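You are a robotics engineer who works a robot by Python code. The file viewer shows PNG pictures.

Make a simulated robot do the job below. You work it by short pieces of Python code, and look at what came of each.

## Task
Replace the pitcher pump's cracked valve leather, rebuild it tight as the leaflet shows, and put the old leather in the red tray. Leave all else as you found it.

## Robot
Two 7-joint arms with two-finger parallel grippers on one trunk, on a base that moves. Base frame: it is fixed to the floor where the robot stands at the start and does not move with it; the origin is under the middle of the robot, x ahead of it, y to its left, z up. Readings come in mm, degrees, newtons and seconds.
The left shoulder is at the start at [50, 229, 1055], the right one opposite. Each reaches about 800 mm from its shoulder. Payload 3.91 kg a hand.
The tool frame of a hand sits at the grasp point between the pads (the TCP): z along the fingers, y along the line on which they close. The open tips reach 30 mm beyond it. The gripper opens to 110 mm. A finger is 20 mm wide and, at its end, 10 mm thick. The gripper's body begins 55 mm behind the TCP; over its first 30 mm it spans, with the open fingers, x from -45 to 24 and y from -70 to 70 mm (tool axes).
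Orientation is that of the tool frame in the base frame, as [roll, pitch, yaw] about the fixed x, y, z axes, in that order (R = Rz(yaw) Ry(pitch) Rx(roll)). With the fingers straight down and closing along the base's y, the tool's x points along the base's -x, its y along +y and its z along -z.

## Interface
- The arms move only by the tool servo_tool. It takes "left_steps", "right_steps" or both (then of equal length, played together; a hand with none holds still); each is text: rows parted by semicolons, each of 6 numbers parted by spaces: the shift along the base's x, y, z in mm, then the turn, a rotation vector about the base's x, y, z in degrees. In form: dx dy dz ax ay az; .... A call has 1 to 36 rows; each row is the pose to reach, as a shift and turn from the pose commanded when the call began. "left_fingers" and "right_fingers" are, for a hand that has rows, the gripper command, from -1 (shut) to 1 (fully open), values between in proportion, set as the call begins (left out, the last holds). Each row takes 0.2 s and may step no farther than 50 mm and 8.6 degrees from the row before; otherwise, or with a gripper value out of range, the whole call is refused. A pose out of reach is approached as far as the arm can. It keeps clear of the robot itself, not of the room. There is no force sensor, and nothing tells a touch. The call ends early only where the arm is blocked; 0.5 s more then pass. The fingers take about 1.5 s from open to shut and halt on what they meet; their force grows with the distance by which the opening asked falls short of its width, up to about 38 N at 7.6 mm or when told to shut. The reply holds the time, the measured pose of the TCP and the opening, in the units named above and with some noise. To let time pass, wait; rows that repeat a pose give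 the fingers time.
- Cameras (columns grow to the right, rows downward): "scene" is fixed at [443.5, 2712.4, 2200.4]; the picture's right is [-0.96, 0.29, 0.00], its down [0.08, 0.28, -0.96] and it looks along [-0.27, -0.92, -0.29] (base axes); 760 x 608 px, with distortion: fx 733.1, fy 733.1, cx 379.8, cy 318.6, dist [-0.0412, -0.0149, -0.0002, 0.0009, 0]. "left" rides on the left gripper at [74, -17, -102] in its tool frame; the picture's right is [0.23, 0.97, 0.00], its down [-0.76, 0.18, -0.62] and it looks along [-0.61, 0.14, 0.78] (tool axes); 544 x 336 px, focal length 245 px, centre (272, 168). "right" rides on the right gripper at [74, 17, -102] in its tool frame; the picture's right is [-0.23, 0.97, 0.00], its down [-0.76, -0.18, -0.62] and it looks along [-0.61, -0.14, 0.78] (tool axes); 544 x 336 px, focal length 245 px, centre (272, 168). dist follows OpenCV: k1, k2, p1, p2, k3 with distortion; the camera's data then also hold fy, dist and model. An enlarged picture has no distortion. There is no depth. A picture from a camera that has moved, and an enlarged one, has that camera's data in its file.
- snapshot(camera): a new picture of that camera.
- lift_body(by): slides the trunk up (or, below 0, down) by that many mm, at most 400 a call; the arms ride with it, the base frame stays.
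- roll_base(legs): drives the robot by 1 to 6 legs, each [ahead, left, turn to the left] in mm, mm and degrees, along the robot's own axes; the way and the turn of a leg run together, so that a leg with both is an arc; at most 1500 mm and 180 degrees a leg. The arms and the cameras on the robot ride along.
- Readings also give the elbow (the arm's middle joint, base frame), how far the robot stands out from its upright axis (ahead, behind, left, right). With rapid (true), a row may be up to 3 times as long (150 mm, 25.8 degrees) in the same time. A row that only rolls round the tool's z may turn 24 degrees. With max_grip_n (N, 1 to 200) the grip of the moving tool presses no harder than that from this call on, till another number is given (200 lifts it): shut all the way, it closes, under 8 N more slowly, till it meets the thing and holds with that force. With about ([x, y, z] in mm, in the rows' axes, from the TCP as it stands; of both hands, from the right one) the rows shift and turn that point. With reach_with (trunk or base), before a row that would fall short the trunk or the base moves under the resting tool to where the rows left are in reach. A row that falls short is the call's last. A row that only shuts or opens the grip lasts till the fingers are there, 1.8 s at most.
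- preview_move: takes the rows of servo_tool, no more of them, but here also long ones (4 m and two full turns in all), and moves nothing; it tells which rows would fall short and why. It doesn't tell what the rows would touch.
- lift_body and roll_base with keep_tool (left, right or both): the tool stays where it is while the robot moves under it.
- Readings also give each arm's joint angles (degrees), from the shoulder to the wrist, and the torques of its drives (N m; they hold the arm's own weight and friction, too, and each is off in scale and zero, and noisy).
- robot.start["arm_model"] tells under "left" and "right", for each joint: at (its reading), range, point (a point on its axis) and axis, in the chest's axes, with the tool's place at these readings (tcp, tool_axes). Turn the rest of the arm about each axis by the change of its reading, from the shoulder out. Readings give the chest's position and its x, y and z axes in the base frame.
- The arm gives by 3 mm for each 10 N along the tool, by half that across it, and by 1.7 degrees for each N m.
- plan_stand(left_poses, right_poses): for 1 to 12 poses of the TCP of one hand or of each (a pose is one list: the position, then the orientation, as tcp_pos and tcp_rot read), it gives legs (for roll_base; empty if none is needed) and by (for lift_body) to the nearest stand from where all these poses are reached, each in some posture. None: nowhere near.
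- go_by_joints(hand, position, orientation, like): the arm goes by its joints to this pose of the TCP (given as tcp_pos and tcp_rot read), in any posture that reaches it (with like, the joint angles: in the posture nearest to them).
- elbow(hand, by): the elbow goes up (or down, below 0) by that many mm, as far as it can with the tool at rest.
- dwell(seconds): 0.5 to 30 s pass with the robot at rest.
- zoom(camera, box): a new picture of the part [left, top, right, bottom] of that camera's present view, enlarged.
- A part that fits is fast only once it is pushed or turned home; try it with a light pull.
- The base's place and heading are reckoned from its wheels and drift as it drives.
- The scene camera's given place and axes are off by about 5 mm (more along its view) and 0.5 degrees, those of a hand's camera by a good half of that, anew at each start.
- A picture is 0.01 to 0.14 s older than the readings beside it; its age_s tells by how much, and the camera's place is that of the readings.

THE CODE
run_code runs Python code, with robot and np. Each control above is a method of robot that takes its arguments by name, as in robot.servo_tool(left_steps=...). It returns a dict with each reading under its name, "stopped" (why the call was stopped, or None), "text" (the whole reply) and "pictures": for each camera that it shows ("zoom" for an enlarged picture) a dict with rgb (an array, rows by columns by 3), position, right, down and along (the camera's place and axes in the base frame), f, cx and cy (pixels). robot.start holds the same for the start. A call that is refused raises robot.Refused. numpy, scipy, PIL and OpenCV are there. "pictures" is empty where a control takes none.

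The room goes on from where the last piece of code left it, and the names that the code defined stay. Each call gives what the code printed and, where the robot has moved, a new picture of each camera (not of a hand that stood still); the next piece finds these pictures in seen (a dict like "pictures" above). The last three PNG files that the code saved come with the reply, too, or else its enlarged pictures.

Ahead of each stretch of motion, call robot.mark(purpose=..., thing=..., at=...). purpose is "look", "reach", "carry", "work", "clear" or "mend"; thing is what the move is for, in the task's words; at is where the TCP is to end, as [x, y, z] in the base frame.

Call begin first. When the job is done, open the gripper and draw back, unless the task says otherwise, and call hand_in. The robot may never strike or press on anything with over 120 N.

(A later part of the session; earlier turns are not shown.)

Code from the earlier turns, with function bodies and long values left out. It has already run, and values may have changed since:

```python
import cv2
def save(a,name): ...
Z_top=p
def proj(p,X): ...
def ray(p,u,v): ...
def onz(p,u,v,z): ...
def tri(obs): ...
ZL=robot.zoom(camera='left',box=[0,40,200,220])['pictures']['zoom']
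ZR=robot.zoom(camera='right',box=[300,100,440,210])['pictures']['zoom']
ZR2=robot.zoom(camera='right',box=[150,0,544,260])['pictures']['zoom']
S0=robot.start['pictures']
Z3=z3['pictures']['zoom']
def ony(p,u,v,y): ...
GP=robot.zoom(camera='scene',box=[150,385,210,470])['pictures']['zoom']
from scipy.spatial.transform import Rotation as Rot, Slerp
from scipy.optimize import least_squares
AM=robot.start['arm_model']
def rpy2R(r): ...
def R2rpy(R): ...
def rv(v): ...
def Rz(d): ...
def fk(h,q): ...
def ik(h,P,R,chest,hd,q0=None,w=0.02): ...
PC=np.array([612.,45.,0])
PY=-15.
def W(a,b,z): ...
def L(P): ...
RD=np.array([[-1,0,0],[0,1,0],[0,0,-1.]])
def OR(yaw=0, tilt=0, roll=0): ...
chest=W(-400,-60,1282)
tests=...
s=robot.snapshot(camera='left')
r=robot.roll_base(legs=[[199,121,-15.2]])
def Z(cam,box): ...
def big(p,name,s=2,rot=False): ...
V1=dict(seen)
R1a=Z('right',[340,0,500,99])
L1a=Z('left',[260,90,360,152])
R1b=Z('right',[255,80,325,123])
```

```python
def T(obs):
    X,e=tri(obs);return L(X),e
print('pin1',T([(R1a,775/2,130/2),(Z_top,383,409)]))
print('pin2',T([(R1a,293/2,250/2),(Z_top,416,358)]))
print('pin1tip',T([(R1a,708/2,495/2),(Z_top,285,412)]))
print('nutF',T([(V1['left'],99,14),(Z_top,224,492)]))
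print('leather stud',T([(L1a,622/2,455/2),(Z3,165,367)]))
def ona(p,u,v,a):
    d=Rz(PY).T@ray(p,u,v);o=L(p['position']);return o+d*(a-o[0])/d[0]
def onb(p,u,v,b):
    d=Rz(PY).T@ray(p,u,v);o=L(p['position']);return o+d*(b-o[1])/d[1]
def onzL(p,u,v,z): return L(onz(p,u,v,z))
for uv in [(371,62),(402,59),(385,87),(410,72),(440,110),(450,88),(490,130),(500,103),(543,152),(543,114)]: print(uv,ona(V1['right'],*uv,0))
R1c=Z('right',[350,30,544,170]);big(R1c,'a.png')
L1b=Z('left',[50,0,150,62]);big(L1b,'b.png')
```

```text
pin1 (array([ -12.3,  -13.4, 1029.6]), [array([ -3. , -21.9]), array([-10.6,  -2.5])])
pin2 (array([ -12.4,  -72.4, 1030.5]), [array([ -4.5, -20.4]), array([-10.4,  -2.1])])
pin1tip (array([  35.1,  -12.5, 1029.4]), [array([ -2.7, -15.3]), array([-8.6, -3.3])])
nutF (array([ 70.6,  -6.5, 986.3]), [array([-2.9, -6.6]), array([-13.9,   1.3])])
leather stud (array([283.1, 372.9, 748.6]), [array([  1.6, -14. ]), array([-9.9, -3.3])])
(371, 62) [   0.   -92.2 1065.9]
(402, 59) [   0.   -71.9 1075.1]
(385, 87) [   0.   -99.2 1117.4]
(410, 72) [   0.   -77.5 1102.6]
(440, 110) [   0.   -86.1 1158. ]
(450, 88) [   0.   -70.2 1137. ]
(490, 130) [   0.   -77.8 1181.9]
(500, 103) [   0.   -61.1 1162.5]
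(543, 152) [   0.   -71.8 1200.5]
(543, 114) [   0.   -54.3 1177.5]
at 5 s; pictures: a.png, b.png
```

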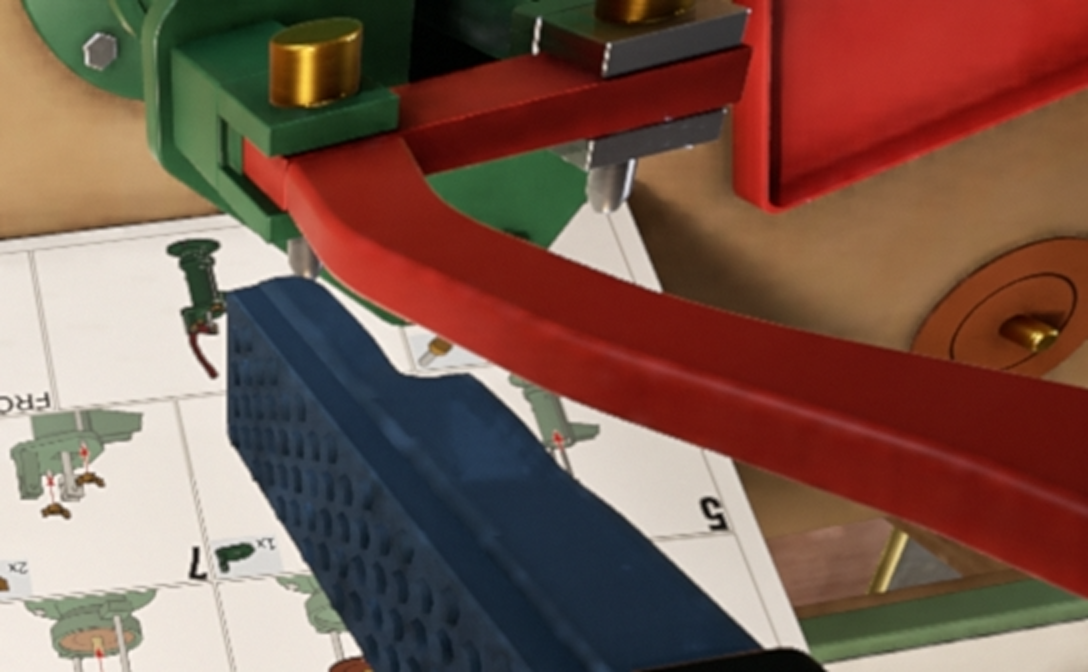

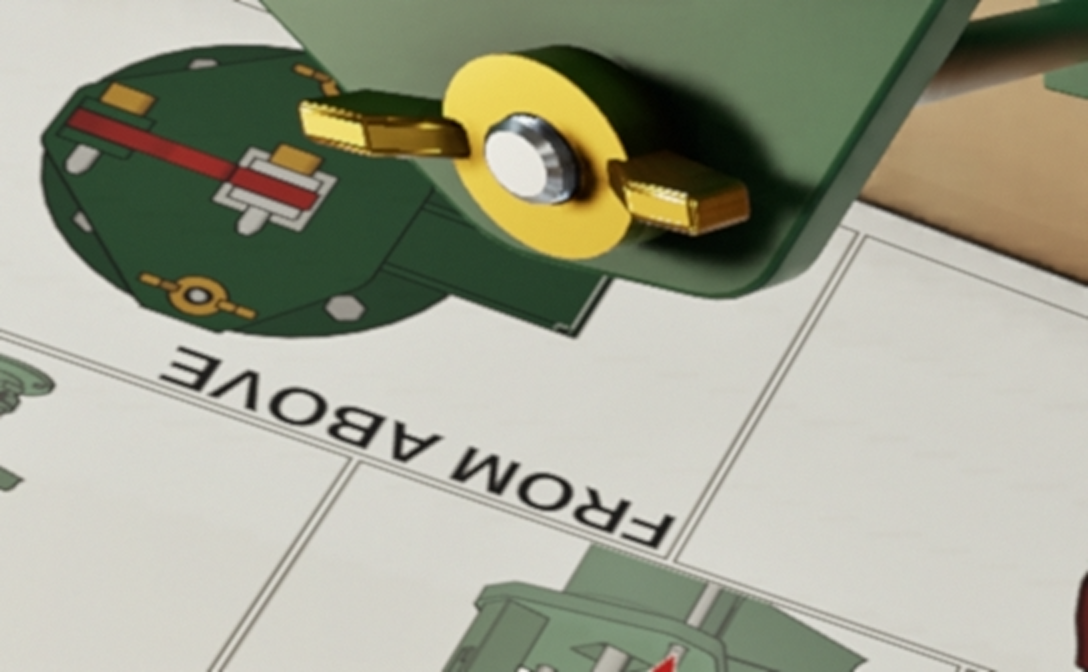

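```python
PC=W(14,-12,0);print(PC)
for n,(u,v,y) in dict(tipL=(371,553,323),tipR=(414,550,323),step=(390,503,325),carr_bot=(378,426,328),rail_bot=(334,394,328),rail_botR=(424,382,328),rail_top=(326,358,328),body_top=(320,305,310),box_bot=(279,356,278),box_top=(275,275,278),ringL=(288,230,258),ringR=(432,235,258),wristL=(268,85,258),wristtop=(350,20,258)).items():
    X=ony(GP,u,v,y);print(n,X-[469.7,258.1,995.8])
CMD={};MEAS={};LAST={}
def upd(r):
    global LAST
    LAST=r
    for h in ('left','right'):
        MEAS[h]=(np.array(r[h+'_tcp_pos'],float),rpy2R(r[h+'_tcp_rot']))
upd(r)
for h in MEAS: CMD[h]=(MEAS[h][0].copy(),MEAS[h][1].copy())
def ang(Ra,Rb): return np.degrees(Rot.from_matrix(Rb@Ra.T).magnitude())
def mix(A,B,t):
    d=Rot.from_matrix(B[1]@A[1].T).as_rotvec()
    return (A[0]+(B[0]-A[0])*t,Rot.from_rotvec(d*t).as_matrix()@A[1])
def dense(way,blend):
    # polyline of poses with rounded corners
    pts=[way[0]];n=len(way)
    if np.isscalar(blend): blend=[blend]*(n-2)
    cur=way[0]
    for i in range(1,n):
        if i<n-1 and blend[i-1]>0:
            d0=max(np.linalg.norm(way[i][0]-way[i-1][0]),1e-6);d1=max(np.linalg.norm(way[i+1][0]-way[i][0]),1e-6)
            A=mix(way[i],way[i-1],min(.5,blend[i-1]/d0));B=mix(way[i],way[i+1],min(.5,blend[i-1]/d1))
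            pts+=[mix(cur,A,t) for t in np.linspace(0,1,41)[1:]]
            pts+=[mix(mix(A,way[i],t),mix(way[i],B,t),t) for t in np.linspace(0,1,31)[1:]]
            cur=B
        else:
            pts+=[mix(cur,way[i],t) for t in np.linspace(0,1,41)[1:]];cur=way[i]
    return pts
def timed(pts,v,w,acc=0.4,vend=None):
    # returns the time (in rows) of each dense point; speed 1 = v mm or w deg a row
    ds=np.array([max(np.linalg.norm(b[0]-a[0])/v,ang(a[1],b[1])/w,1e-7) for a,b in zip(pts[:-1],pts[1:])])
    s=np.r_[0,np.cumsum(ds)];S=s[-1]
    m=(s[1:]+s[:-1])/2
    ae=acc if vend is None else vend
    sp=np.minimum(1,np.minimum(np.sqrt(2*acc*m+.01),np.sqrt(2*ae*(S-m)+.01)))
    return np.r_[0,np.cumsum(ds/sp)]
def sample(pts,t,N):
    out=[]
    for k in range(1,N+1):
        tk=t[-1]*k/N;i=min(np.searchsorted(t,tk),len(t)-1);i=max(i,1)
        out.append(mix(pts[i-1],pts[i],min(1,(tk-t[i-1])/(t[i]-t[i-1]))))
    return out
def rowtxt(h,poses):
    P0,R0=CMD[h]
    return '; '.join(' '.join('%.3f'%x for x in np.r_[P-P0,np.degrees(Rot.from_matrix(R@R0.T).as_rotvec())]) for P,R in poses)
def report(r,hands):
    for h in hands:
        P,R=MEAS[h];dP=Rz(PY).T@(P-CMD[h][0]);dR=Rz(PY).T@np.degrees(Rot.from_matrix(R@CMD[h][1].T).as_rotvec())
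        print(h,'at',L(P),'err',dP,np.round(dR,2).tolist(),'w',r[h+'_width'],'q',np.round(r[h+'_joint angles']).astype(int).tolist(),'tq',r[h+'_joint torques'])
    print('t',r['time_s'],'chest z',r['chest position'][2],'stopped',r['stopped'])
def play(poses,fingers={},**kw):
    args={}
    for h in poses:
        args[h+'_steps']=rowtxt(h,poses[h])
        if h in fingers: args[h+'_fingers']=fingers[h]
    r=robot.servo_tool(**args,**kw)
    for h in poses: CMD[h]=poses[h][-1]
    upd(r);report(r,list(poses))
    if r['stopped']: print(r['text'])
    return r
def plan(ways,v=42,w=7.8,blend=40,acc=0.4,vend=None):
    D={h:dense([CMD[h]]+[(np.array(p,float),R) for p,R in ways[h]],blend[h] if isinstance(blend,dict) else blend) for h in ways}
    Tt={h:timed(D[h],v,w,acc,vend) for h in ways}
    N=int(np.ceil(max(t[-1] for t in Tt.values())))
    return {h:sample(D[h],Tt[h],N) for h in ways}
def fw(mm): return float(np.clip(mm/55-1,-1,1))
def go(h,way,width=None,grip=None,**kw):
    ps=plan({h:way},**kw);ex={} if grip is None else dict(max_grip_n=grip)
    return play(ps,{} if width is None else {h:fw(width)},**ex)
def pv(ps): print(len(list(ps.values())[0]),'rows;',robot.preview_move(**{h+'_steps':rowtxt(h,ps[h]) for h in ps})['text'])
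RPIN=OR(0,20);RH=OR(90,60,180)
ps=plan({'left':[(W(-100,170,1170),OR(0,10)),(W(-75,0,1100),RPIN)],'right':[(W(-5,-200,1160),OR(45,20,135)),(W(0,-195,1150),RH)]},blend=90)
ps=plan({'left':[(W(-105,170,1170),OR(0,10)),(W(-75,0,1100),RPIN)],'right':[(W(0,-190,1150),RH)]},blend=90)
pv(ps)
for P,R in ps['right'][::2]: print(L(P),L(P+R@[74,17,-102]),L(P+R@[0,55,30]),L(P+R@[0,70,-55]))
```

```text
[622.4  29.8   0. ]
tipL [ -5.9  64.9 -23. ]
tipR [-26.2  64.9 -24.5]
step [-16.9  66.9   3.6]
carr_bot [-14.5  69.9  47.1]
rail_bot [ 4.6 69.9 67. ]
rail_botR [-37.8  69.9  67.4]
rail_top [ 6.8 69.9 86.5]
body_top [  7.5  51.9 106.5]
box_bot [29.5 19.9 67.3]
box_top [ 27.7  19.9 110.7]
ringL [ 20.1  -0.1 124.9]
ringR [-47.9  -0.1 113.2]
wristL [ 23.1  -0.1 202.6]
wristtop [-18.   -0.1 231.9]
16 rows; every row is in reach
[ -13.7 -163.2 1170.6] [ -84.6 -145.5 1274.6] [ -12.  -107.6 1141.8] [  -9.5  -94.6 1227.1]
[ -12.  -166.6 1168. ] [ -69.1 -148.6 1280.2] [  -3.1 -109.2 1144.4] [   9.3 -106.  1229.7]
[ -10.  -170.4 1165.1] [ -50.6 -156.1 1284.7] [   7.8 -113.3 1146.5] [  29.2 -123.1 1229.5]
[  -8.  -174.3 1162.1] [ -32.5 -167.5 1286.7] [  18.9 -119.7 1147.4] [  46.2 -143.6 1225.7]
[  -6.  -178.2 1159.1] [ -15.9 -182.5 1285.8] [  29.8 -128.2 1146.8] [  59.5 -166.5 1218.3]
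[  -4.1 -182.  1156.1] [  -1.6 -200.1 1282. ] [  39.6 -138.6 1144.6] [  68.1 -190.4 1207.6]
[  -2.1 -185.9 1153.2] [   9.4 -219.6 1275.2] [  48.1 -150.4 1140.8] [  71.7 -214.1 1194.1]
[  -0.4 -189.2 1150.6] [  15.9 -237.3 1267.2] [  53.9 -161.5 1136.2] [  70.8 -233.5 1180.7]
at 5 s; pictures: scene
```

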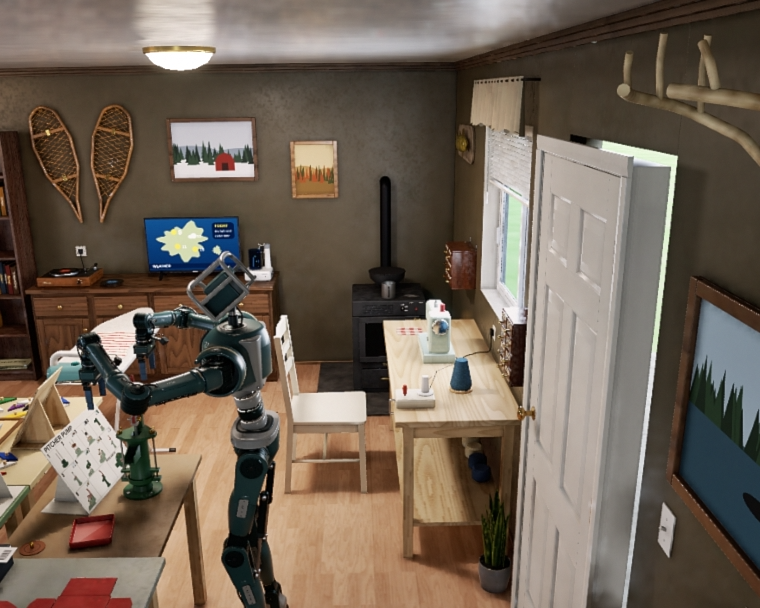

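```python
robot.mark(purpose='reach',thing='handle pin',at=W(-75,0,1100).round(0).tolist())
r=play(ps,{'left':fw(34),'right':fw(36)})
```

```text
left at [ -74.6   -0.2 1101. ] err [ 0.4 -0.2  1. ] [0.0, -0.0, -0.2] w 34.6 q [87, 24, -87, 131, 70, -99, 105] tq [10.93, 1.9, 6.19, -0.33, -0.28, -0.02, -0.29]
right at [  -1.1 -189.8 1150.7] err [-1.1  0.2  0.7] [-0.1, -0.05, -0.09] w 35.5 q [65, 65, -66, 112, -51, 56, -59] tq [10.03, 2.77, 6.46, 1.28, 0.57, -0.53, -0.2]
t 9.1 chest z 1273.9 stopped None
at 9 s; pictures: scene, right, left
```

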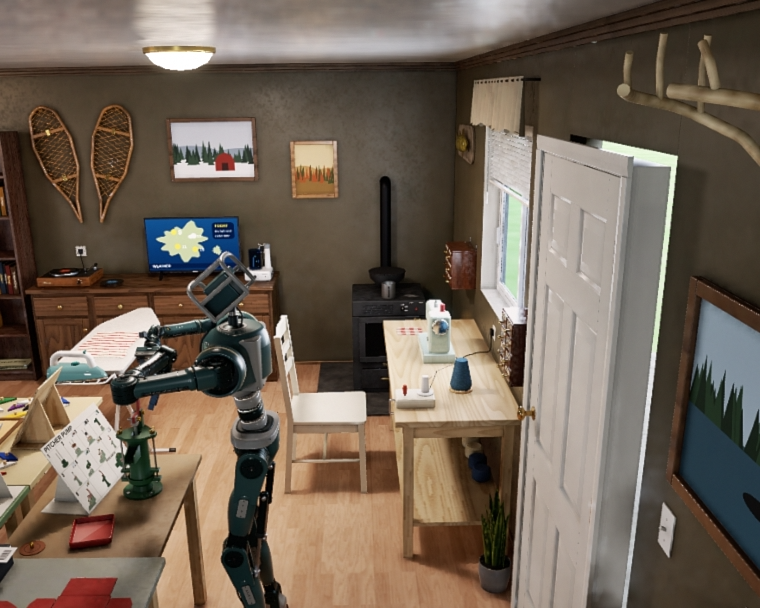

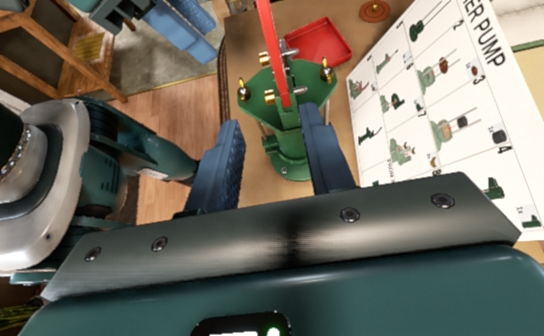

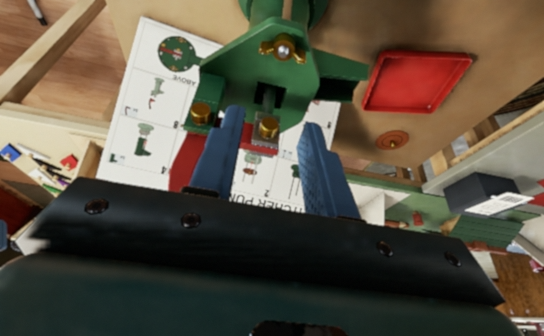

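```python
VIEWS={}
def ZZ(name,cam,c,half,show=None,s=2):
    # enlarged picture round pixel c, kept with the hand's pose
    W_,H_=(760,608) if cam=='scene' else (544,336)
    hw=half;hh=half*H_/W_
    x0=np.clip(c[0]-hw,0,W_-2*hw);y0=np.clip(c[1]-hh,0,H_-2*hh)
    p=Z(cam,[x0,y0,x0+2*hw,y0+2*hh]);p=dict(p);p['cam']=cam
    if cam!='scene': p['tool']=(MEAS[cam][0].copy(),MEAS[cam][1].copy())
    if s!=1:
        p['rgb']=cv2.resize(p['rgb'],None,fx=s,fy=s,interpolation=cv2.INTER_CUBIC)
        p['f']*=s;p['cx']*=s;p['cy']*=s
    VIEWS[name]=p
    if show: save(p['rgb'],show)
    return p
ZZ('L2a','left',(240,115),62,'a.png');ZZ('L2b','left',(282,48),45,'b.png');ZZ('R2a','right',(285,78),62,'c.png')
for k in ('L2a','R2a'):
    p=VIEWS[k];P,R=p['tool'];print(R.T@(p['position']-P),np.round(R.T@np.c_[p['right'],p['down'],p['along']],4).tolist(),p['f'],p['cx'],p['cy'])
```

```text
[  74.7  -17.4 -103.4] [[0.228, -0.761, -0.6074], [0.9737, 0.1781, 0.1425], [-0.0003, -0.6238, 0.7815]] 2147.2 824.8 801.0
[  73.8   18.9 -103.1] [[-0.2272, -0.7628, -0.6053], [0.9739, -0.1773, -0.1418], [0.0009, -0.6217, 0.7833]] 2147.2 430.0 1125.6
at 9 s; pictures: a.png, b.png, c.png
```

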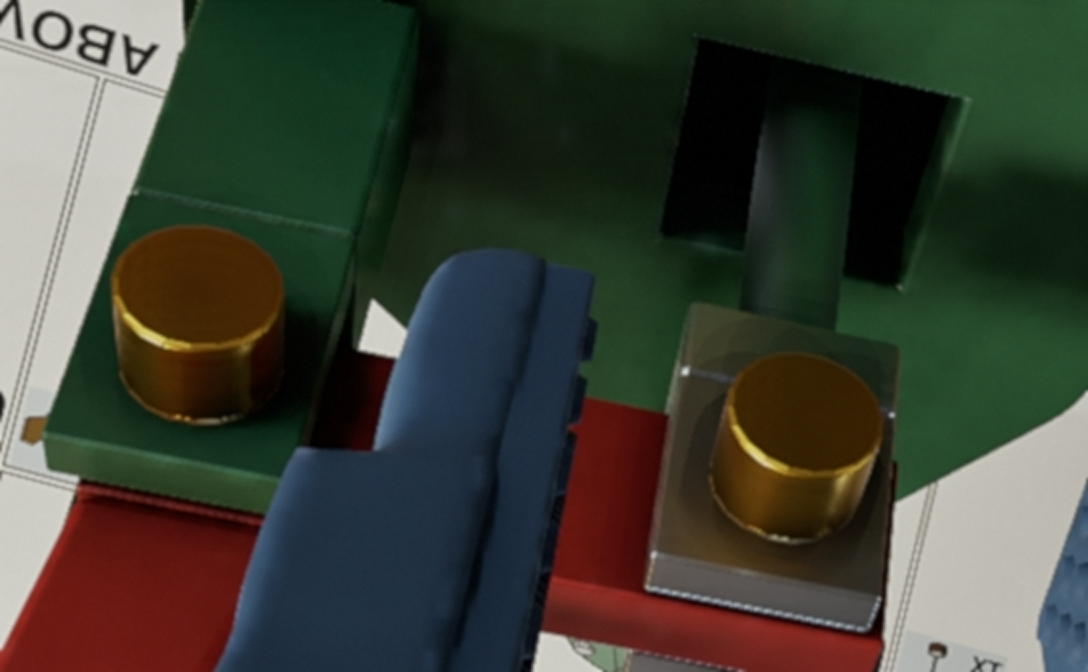

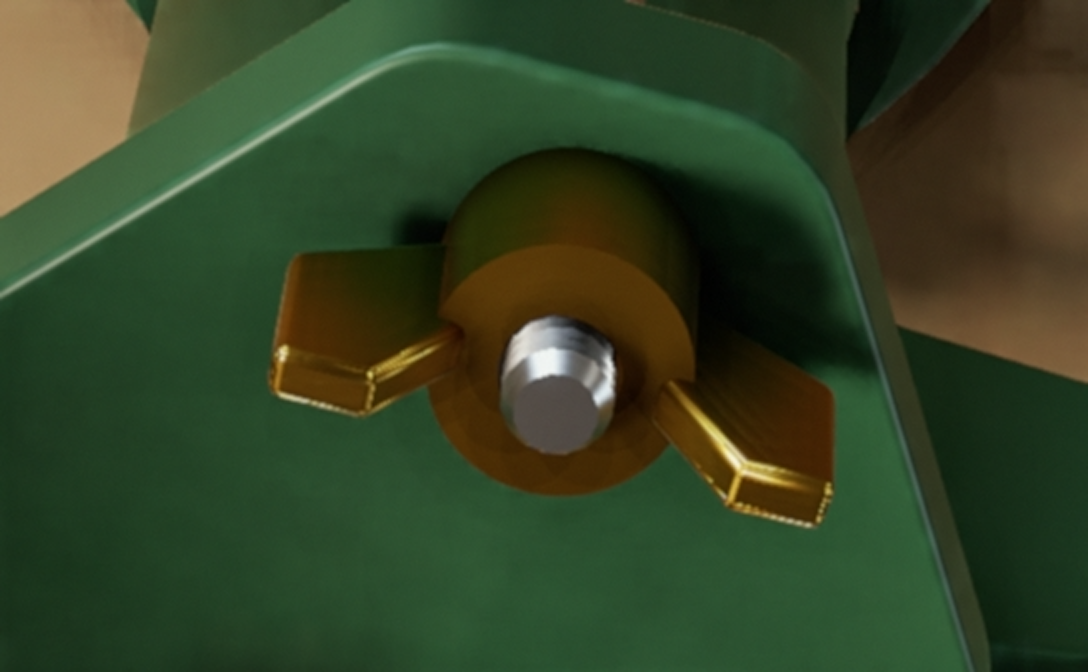

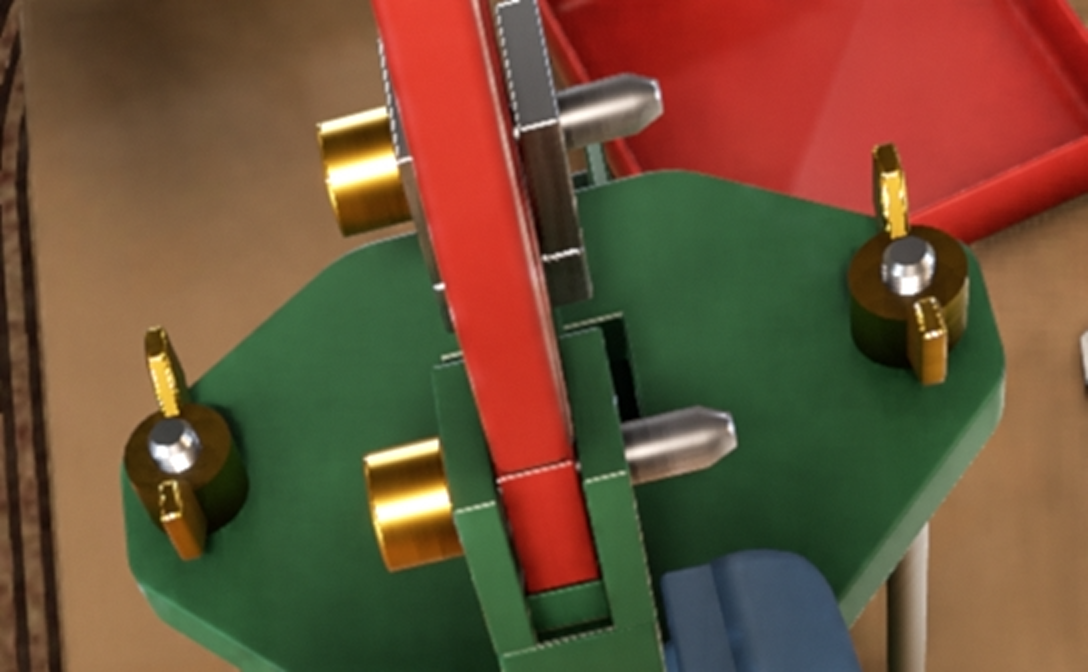

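```python
ZZ('L2f','left',(275,135),62,'a.png');ZZ('R2f','right',(270,130),62,'b.png');ZZ('R2g','right',(185,38),56,'c.png')
```

```text
at 9 s; pictures: a.png, b.png, c.png
```

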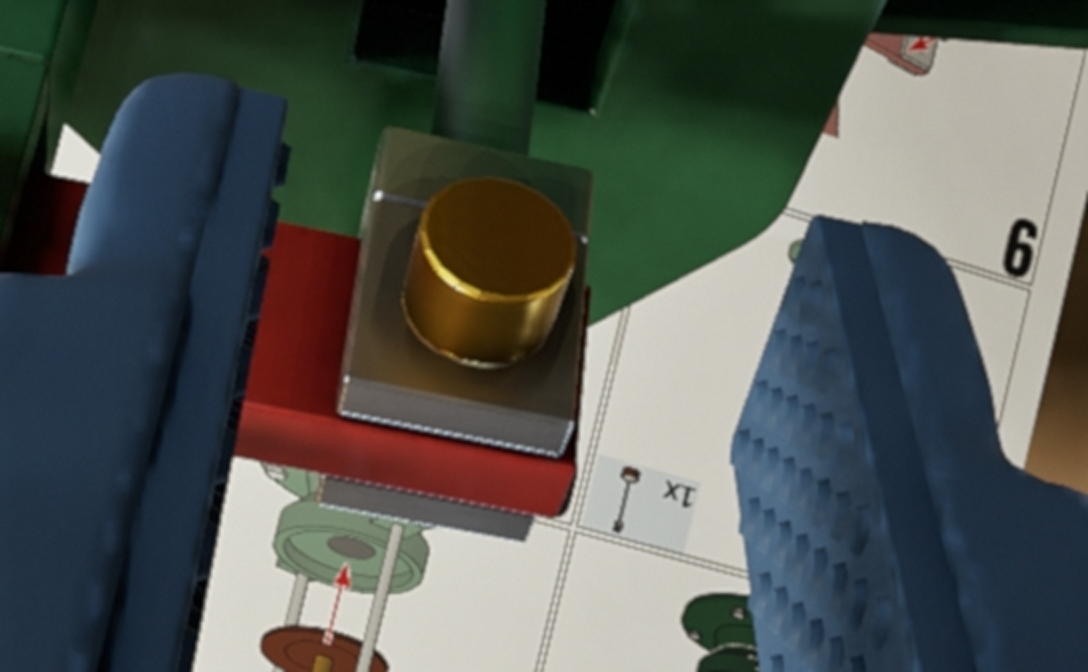

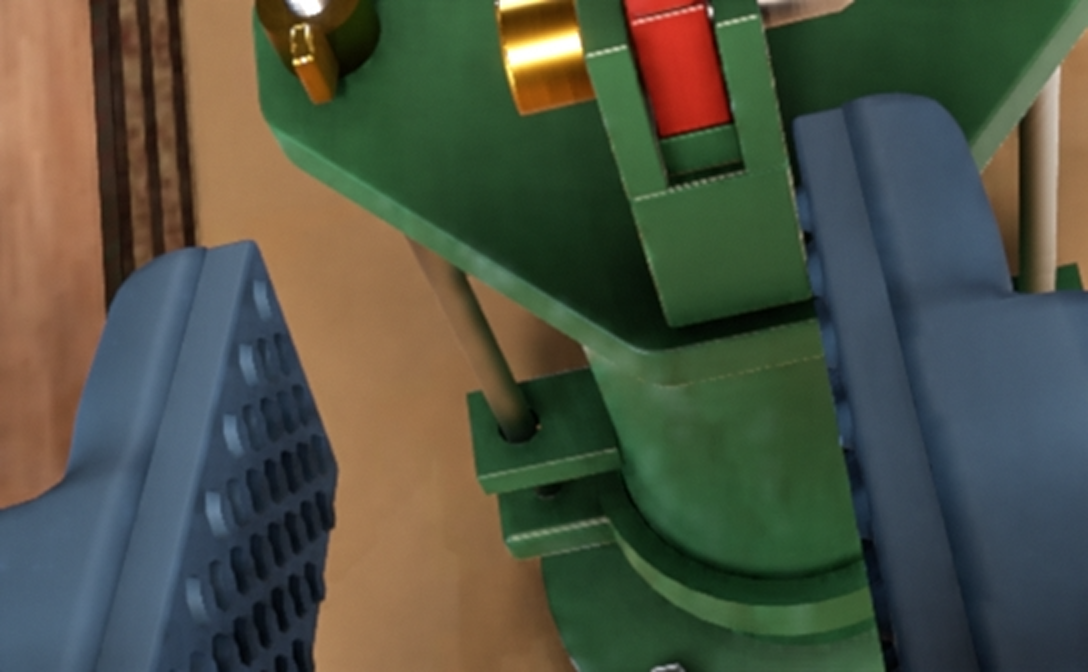

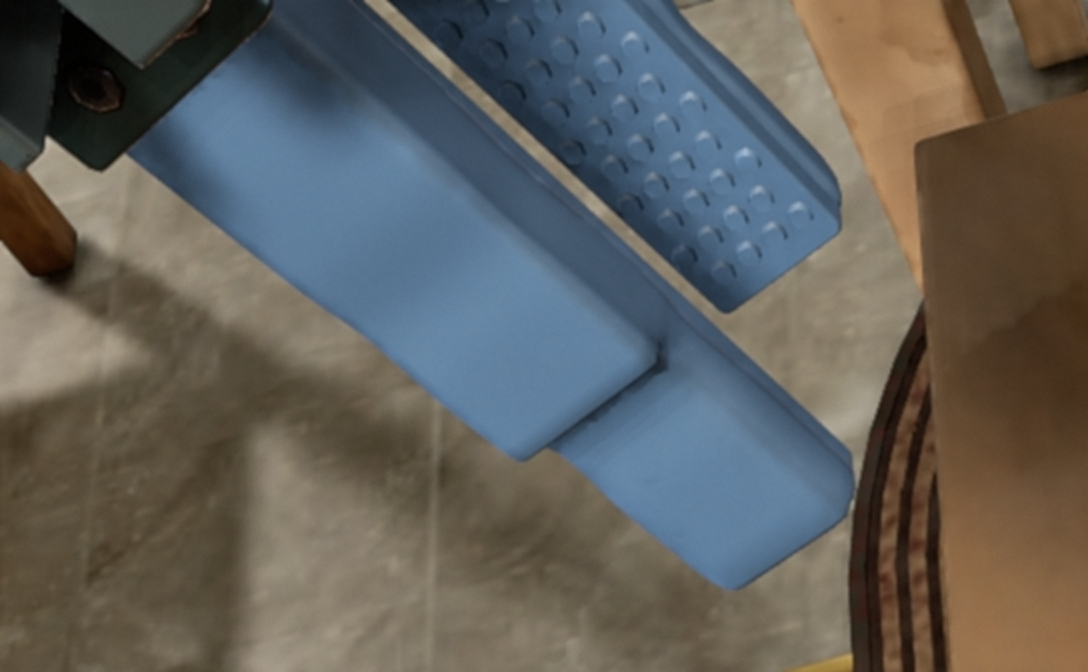

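```python
def scaled(p,cam,tool,s=2):
    q=dict(p);q['cam']=cam;q['tool']=tool;q['f']=p['f']*s;q['cx']=p['cx']*s;q['cy']=p['cy']*s;return q
T0={h:(np.array(robot.start[h+'_tcp_pos']),rpy2R(robot.start[h+'_tcp_rot'])) for h in ('left','right')}
T1={'left':(np.array([732.0,220.5,1216.4]),rpy2R([179.9,0,165.0])),'right':(np.array([566.8,-123.5,1171.2]),rpy2R([-180,0,164.8]))}
VIEWS.update(R1a=scaled(R1a,'right',T1['right']),R1c=scaled(R1c,'right',T1['right']),L1b=scaled(L1b,'left',T1['left']),L1a=scaled(L1a,'left',T1['left']),
  ZL=scaled(ZL,'left',T0['left'],1),ZR=scaled(ZR,'right',T0['right'],1),ZR2=scaled(ZR2,'right',T0['right'],1),L0=scaled(S0['left'],'left',T0['left'],1))
def mount(p):
    P,R=p['tool'];return R.T@(p['position']-P),R.T@np.c_[p['right'],p['down'],p['along']]
for k in ('ZL','L1b','L2a','ZR','R1a','R2a'):
    t,Rm=mount(VIEWS[k]);print(k,np.round(t,2).tolist(),np.round(Rot.from_matrix(Rm).as_euler('xyz',degrees=True),2).tolist())
OBS=[('L2a','pin1',804,412),('L2a','pin2',197,286),('L2a','slot--',697,37),('L2a','slot-+',968,97),('L2a','bear_no-',45,434),('L2a','clev_ni-',646,588),('L2a','clev_ni+',868,630),('L2a','slot++',902,289),
('L2b','rodN',554,413),
('R2a','rodN',172,434),('R2a','rodF',908,253),('R2a','pin1',329,181),('R2a','pin2',377,515),('R2a','pin1tip',657,97),('R2a','bear_no-',454,513),('R2a','bear_ni-',496,504),('R2a','bear_fo-',626,472),('R2a','bear_no+',434,367),('R2a','slot-+',441,358),('R2a','slot++',622,315),('R2a','clev_fi-',516,130),('R2a','clev_fo-',557,121),
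('R1a','pin1',775,130),('R1a','pin2',293,250),('R1a','slot--',440,145),('R1a','slot-+',655,90),('R1a','bear_no-',230,384),('R1a','bear_no+',410,338),('R1a','bear_ni-',232,424),('R1a','bear_fo-',229,548),('R1a','clev_ni-',702,311),('R1a','clev_ni+',897,266),('R1a','clev_fi-',683,402),('R1a','clev_fo-',680,442),('R1a','pin1tip',707,494),
('L1b','rodF',516,164)]
# finger pad corners: view, hand, sign x, sign y, opening, u, v, sigma
FOBS=[('L2f','left',1,-1,34.3,286,99,3),('L2f','left',1,1,34.3,816,216,3),('L2f','left',-1,1,34.3,734,450,6),('ZL','left',1,-1,110,332,98,1),('ZL','left',-1,-1,110,333,160,1.5),('L0','left',1,1,110,364,135,1),('L0','left',-1,1,110,352,158,1),
('R2f','right',1,-1,35.8,253,240,3),('R2f','right',-1,-1,35.8,337,466,5),('R2f','right',1,1,35.8,794,120,3),('ZR2','right',1,-1,110,74,171,1),('ZR2','right',-1,-1,110,90,203,1),('R1c','right',1,1,110,227,291,2),('R1c','right',-1,1,110,231,440,3)]
XOBS=[('R2g',VIEWS['L2f'],1,1,34.3,727,314,6),('R2g',VIEWS['L2f'],-1,1,34.3,842,225,6)]
NOM={'left':np.array([74,-17,-102.]),'right':np.array([74,17,-102.])}
MR={h:Rot.from_matrix([mount(VIEWS[k])[1] for k in ks]).mean().as_matrix() for h,ks in (('left',('ZL','L1b','L2a')),('right',('ZR','R1a','R2a')))}
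MT={h:np.mean([mount(VIEWS[k])[0] for k in ks],0) for h,ks in (('left',('ZL','L1b','L2a')),('right',('ZR','R1a','R2a')))}
def toolof(p):
    Rc=np.c_[p['right'],p['down'],p['along']];Rc=Rot.from_matrix(Rc).as_matrix();R=Rc@MR[p['cam']].T
    return p['position']-R@MT[p['cam']],R
CAL={'left':np.zeros(6),'right':np.zeros(6)}
def fix(p,cal=None):
    if p['cam']=='scene': return p
    c=(cal or CAL)[p['cam']];P,R=toolof(p);Rc=R@rv(c[3:])@MR[p['cam']]
    q=dict(p);q.update(position=P+R@(MT[p['cam']]+c[:3]),right=Rc[:,0],down=Rc[:,1],along=Rc[:,2]);return q
def bundle(verbose=True):
    global CAL,PTS,FG
    names=sorted({o[1] for o in OBS});X0=np.array([tri([(VIEWS[v],u,w) for v,n,u,w in OBS if n==m])[0] for m in names])
    used=sorted({o[0] for o in OBS}|{o[0] for o in FOBS}|{o[0] for o in XOBS})
    def f(x,det=False):
        cal={'left':x[:6],'right':x[6:12]};hx,dy,zt=x[12:15];X=dict(zip(names,x[15:].reshape(-1,3)));F={k:fix(VIEWS[k],cal) for k in used};res=[];lab=[]
        for v,n,u,w in OBS:
            p=F[v];d=np.linalg.norm(X[n]-p['position']);sg=np.hypot(2,0.25*p['f']/d);res+=list((proj(p,X[n])[0]-[u,w])/sg);lab.append((v,n))
        for v,h,sx,sy,wd,u,w,sg in FOBS:
            P,R=toolof(VIEWS[v]);res+=list((proj(F[v],P+R@[sx*hx,sy*(wd/2+dy),zt])[0]-[u,w])/sg);lab.append((v,sx,sy))
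        for v,pt,sx,sy,wd,u,w,sg in XOBS:
            P,R=toolof(pt);res+=list((proj(F[v],P+R@[sx*hx,sy*(wd/2+dy),zt])[0]-[u,w])/sg);lab.append((v,sx,sy))
        if det: return lab,np.array(res).reshape(-1,2)
        for h in cal: res+=list(cal[h][:3]/2.0)+list(cal[h][3:]/0.3)
        res+=[(hx-10)/1,(dy-.5)/.7,(zt-30)/1]
        return np.array(res)
    s=least_squares(f,np.r_[np.zeros(12),10,.5,30,X0.ravel()],loss='soft_l1')
    CAL={'left':s.x[:6],'right':s.x[6:12]};FG=s.x[12:15];PTS=dict(zip(names,s.x[15:].reshape(-1,3)))
    sd=np.sqrt(np.diag(np.linalg.inv(s.jac.T@s.jac)))
    print('cal',np.round(s.x[:15],2).tolist());print('sd',np.round(sd[:15],2).tolist(),'rms',np.sqrt(np.mean(s.fun**2)))
    lab,res=f(s.x,True)
    for l,e in zip(lab,res):
        if np.abs(e).max()>1.5: print('  off',l,e)
    if verbose:
        for n in names: print(n,L(PTS[n]))
bundle()
```

```text
ZL [73.99, -16.03, -103.73] [-38.47, 0.07, 76.75]
L1b [75.1, -17.04, -103.43] [-38.45, -0.2, 76.91]
L2a [74.68, -17.38, -103.38] [-38.6, 0.02, 76.82]
ZR [73.52, 17.0, -103.13] [-38.43, -0.0, 103.14]
R1a [73.46, 16.73, -103.8] [-38.53, 0.0, 103.11]
R2a [73.82, 18.94, -103.12] [-38.44, -0.05, 103.13]
cal [-2.11, 0.44, 1.65, 0.37, -0.11, -0.05, -1.07, 0.18, -0.79, -0.07, -0.37, 0.43, 9.79, 1.04, 29.45]
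sd [0.59, 0.76, 0.9, 0.24, 0.17, 0.18, 0.52, 0.34, 0.9, 0.1, 0.15, 0.11, 0.16, 0.15, 0.65] rms 0.566428120370309
  off ('R2a', 'bear_no+') [-0.5  1.5]
  off ('ZL', -1, -1) [-0.3 -2.2]
  off ('R1c', -1, 1) [-1.5 -0.8]
bear_fo- [  18.   -68.6 1037.8]
bear_ni- [   1.   -68.1 1037. ]
bear_no+ [  -4.5  -45.1 1037.3]
bear_no- [  -4.6  -68.9 1038.2]
clev_fi- [  12.    -9.4 1038.7]
clev_fo- [  17.8   -8.4 1037.6]
clev_ni+ [   0.9   14.7 1038.2]
clev_ni- [   0.6   -8.9 1038.6]
pin1 [ -16.2    3.2 1026.1]
pin1tip [  32.5    4.4 1024.8]
pin2 [ -16.1  -56.9 1025.9]
rodF [ 68.1   2.2 983.4]
rodN [-54.9   2.5 982.4]
slot++ [ 22.6  18.8 966.3]
slot-+ [ -9.5  19.  966.2]
slot-- [ -9.7 -13.6 966.9]
at 9 s; pictures: none, as the robot has not moved
```

```python
PC=W(6.6,2.4,0);print(PC)
def at(cam,X):
    p=seen[cam];return proj(p,X)[0]
ZZ('L2l','left',(393,140),40,'a.png');ZZ('R2l','right',(372,20),40,'b.png');ZZ('L2t','left',(420,90),124,'c.png')
V2=dict(seen);T2=dict(MEAS)
```

```text
[629.4  30.4   0. ]
at 9 s; pictures: a.png, b.png, c.png
```

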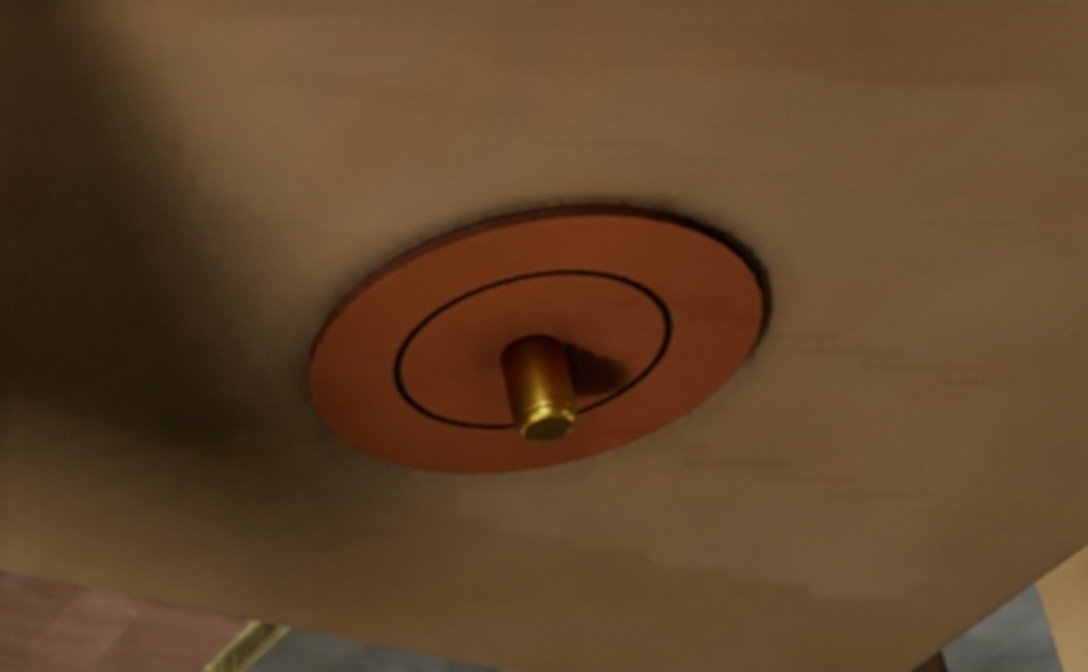

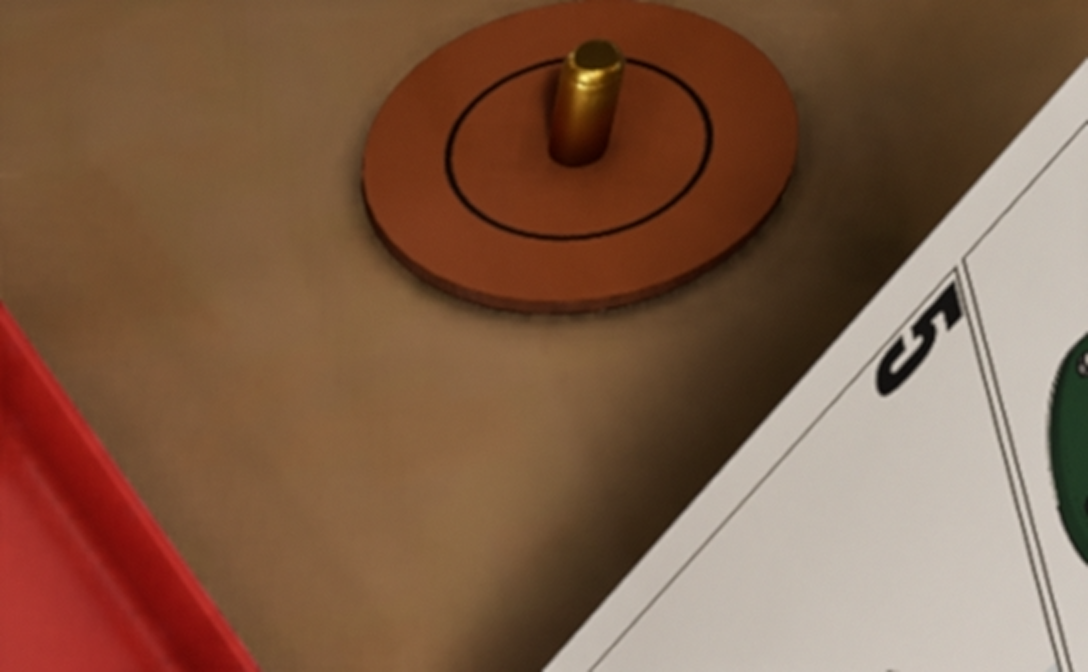

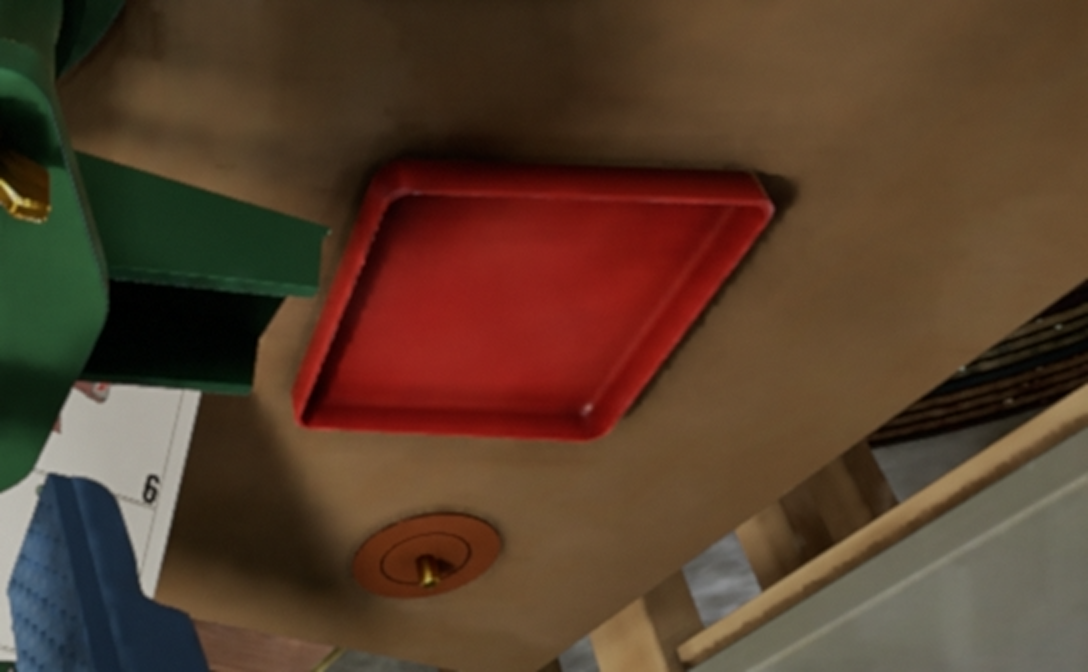

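```python
OBS+=[('L2l','stud',548,429),('R2l','stud',596,55),('L1a','stud',623,456),('L2l','ring',534,348),('R2l','ring',580,147),('L1a','ring',613,415)]
bundle()
F=lambda k: fix(VIEWS[k])
zt=PTS['ring'][2]
print('leather edge',[np.round(np.linalg.norm(onz(F('R2l'),u,v,zt)-PTS['ring']),1) for u,v in [(363,175),(799,135),(560,300)]], 'thick',onz(F('R2l'),560,300,zt),ona(F('R2l'),560,311,onzL(F('R2l'),560,300,zt)[0]),onb(F('R2l'),560,311,onzL(F('R2l'),560,300,zt)[1]))
ZT=zt-4
print('tray rim',[onzL(F('L2t'),u,v,ZT+22) for u,v in [(390,193),(776,205),(603,438),(297,428)]])
print('left edge',[onzL(F('L2t'),u,v,ZT) for u,v in [(1088,280),(560,655)]])
print('near-left corner',onzL(F('R2g'),917,147,ZT),onzL(F('R2a'),30,200,ZT))
pr=fix(scaled(V1['right'],'right',T1['right'],1));print('right edge',onzL(pr,197,5,ZT),onzL(pr,245,160,ZT),'leaflet',onzL(pr,253,88,ZT))
print('spout',onzL(F('L2t'),318,296,940),onzL(F('L2t'),250,393,940))
```

```text
cal [-1.69, 0.13, 0.74, 0.32, -0.14, -0.15, -1.08, 0.37, -1.62, -0.03, -0.29, 0.48, 9.84, 1.15, 29.06]
sd [0.42, 0.35, 0.86, 0.11, 0.09, 0.1, 0.47, 0.32, 0.9, 0.08, 0.14, 0.11, 0.15, 0.15, 0.62] rms 0.6426658817498796
  off ('L1a', 'stud') [-2.5  0.7]
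  off ('L1a', 'ring') [-1.1  1.7]
  off ('ZL', -1, -1) [-0.1 -2.2]
  off ('ZR2', -1, -1) [ 1.6 -0.8]
  off ('R1c', -1, 1) [-1.6 -0.7]
bear_fo- [  11.4  -70.9 1037.9]
bear_ni- [  -5.7  -70.4 1037.1]
bear_no+ [ -11.2  -47.4 1037.5]
bear_no- [ -11.3  -71.3 1038.6]
clev_fi- [   5.3  -11.7 1039. ]
clev_fo- [  11.1  -10.6 1037.9]
clev_ni+ [  -5.8   12.4 1038.6]
clev_ni- [  -6.2  -11.3 1039. ]
pin1 [ -22.9    0.9 1026.4]
pin1tip [  25.7    2.  1025.1]
pin2 [ -22.9  -59.3 1026.3]
ring [274.5 382.7 726.2]
rodF [ 61.6  -0.2 983.9]
rodN [-61.9   0.2 982.8]
slot++ [ 15.8  16.6 966.6]
slot-+ [-16.4  16.7 966.5]
slot-- [-16.6 -16.  967.3]
stud [273.6 381.2 747.7]
leather edge [np.float64(42.6), np.float64(42.0), np.float64(42.2)] thick [969.5 294.5 726.2] [260.1 342.  724.6] [260.6 343.1 723.6]
tray rim [array([ 48.6, 206.8, 744.2]), array([ 12.3, 358.5, 744.2]), array([142.8, 390.2, 744.2]), array([181.6, 239.4, 744.2])]
left edge [array([ 17.3, 536.2, 722.2]), array([344.9, 536.7, 722.2])]
near-left corner [-170.2  533.   722.2] [-171.7  340.4  722.2]
right edge [ -78.2 -296.3  722.2] [ 293.6 -320.1  722.2] leaflet [ 100.2 -239.   722.2]
spout [-28.4 102.8 940. ] [  5.8 102.1 940. ]
at 9 s; pictures: none, as the robot has not moved
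```

```python
ZT=722.5
PIN1=np.array([-32.4,0.7,1047.6]);PIN2=np.array([-32.4,-59.4,1047.6])
robot.mark(purpose='reach',thing='handle pin',at=W(*PIN1).round(0).tolist())
r=go('left',[(W(*PIN1),RPIN)],v=30)
ZZ('R3a','right',(262,62),45,'a.png');ZZ('L3f','left',(272,130),62,'b.png')
```

```text
left at [ -32.5   -1.2 1047.9] err [-0.1 -1.9  0.3] [0.0, 0.0, -0.2] w 34.6 q [83, 26, -93, 122, 61, -90, 96] tq [11.25, 2.01, 6.59, 0.26, -0.31, 0.0, -0.23]
t 10.5 chest z 1277.5 stopped None
at 11 s; pictures: scene, left, a.png, b.png
```

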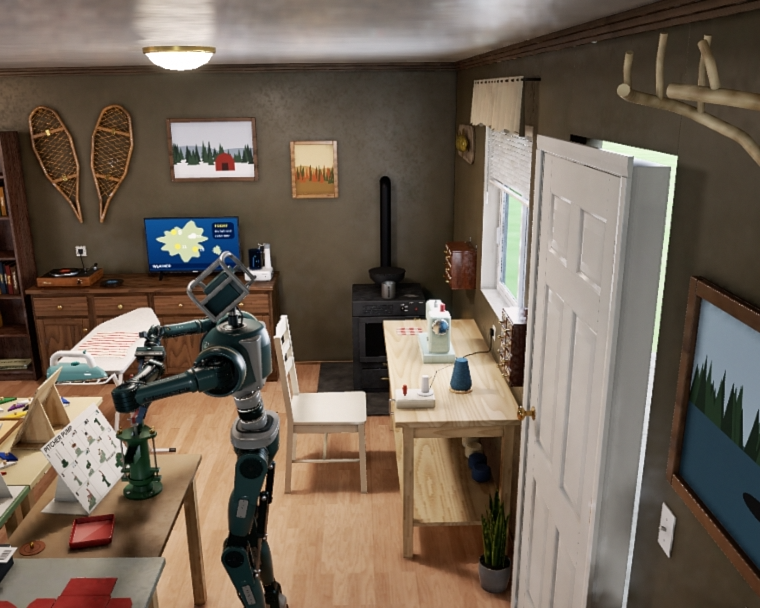

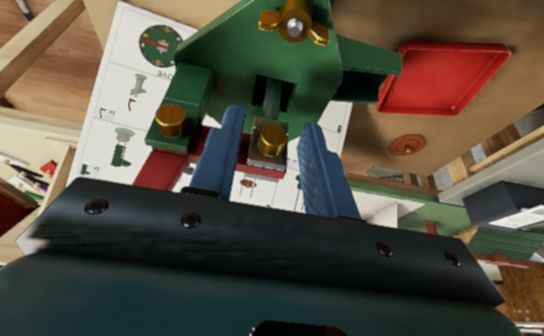

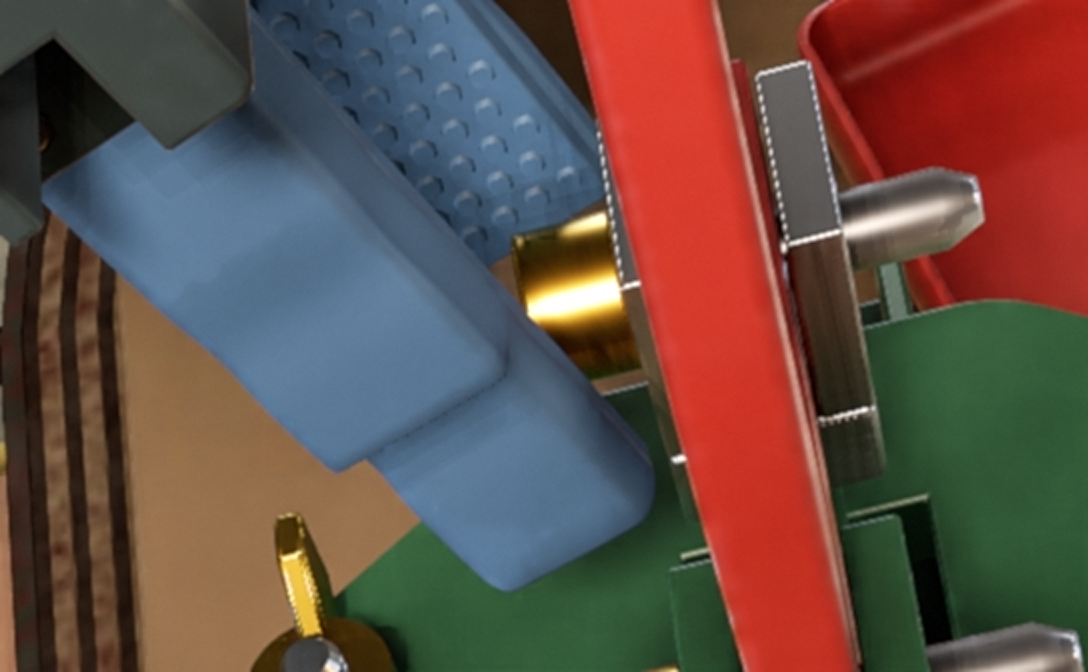

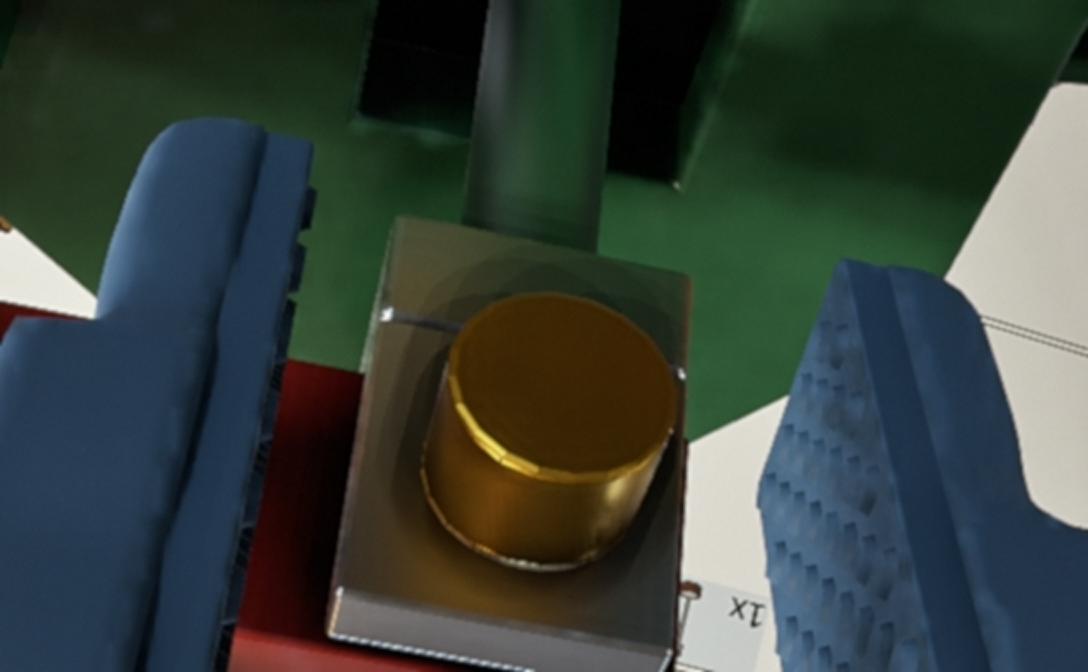

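```python
def locate(obs,rotfrom=None):
    # true TCP of the hand whose camera took these views, from known points (rotation kept)
    p0=VIEWS[obs[0][0]];P,R=toolof(p0)
    def f(x):
        res=[]
        for v,n,u,w in obs:
            p=fix(VIEWS[v]);X=PTS[n] if isinstance(n,str) else n
            Rx=rv(x[3:]);p=dict(p);p['position']=P+x[:3]+Rx@(p['position']-P)
            for k in ('right','down','along'): p[k]=Rx@p[k]
            d=np.linalg.norm(X-p['position']);res+=list((proj(p,X)[0]-[u,w])/np.hypot(2,.25*p['f']/d))
        return np.r_[res,x[:3]/1.0,x[3:]/0.1]
    s=least_squares(f,np.zeros(6));print('located',np.round(L(P+s.x[:3]),2).tolist(),'cam-derived',np.round(L(P),2).tolist(),'reading',L(p0['tool'][0]),'rot',np.round(s.x[3:],2).tolist(),'res',s.fun[:-6])
    return P+s.x[:3]
ZZ('L3g','left',(294,30),45,'a.png');ZZ('L3h','left',(175,120),45,'b.png')
print(proj(F('L3g'),PTS['rodN']),proj(F('L3h'),PTS['pin2']),proj(F('L3f'),PTS['pin1']))
print(L(toolof(VIEWS['R3a'])[0]),L(toolof(VIEWS['R2a'])[0]),L(MEAS['right'][0]))
```

```text
[[561.9 352.2]] [[482.3 270.5]] [[568.  391.2]]
[  -6.5 -191.9 1150.9] [  -6.4 -191.9 1150.8] [  -7.8 -192.3 1150.7]
at 11 s; pictures: a.png, b.png
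```

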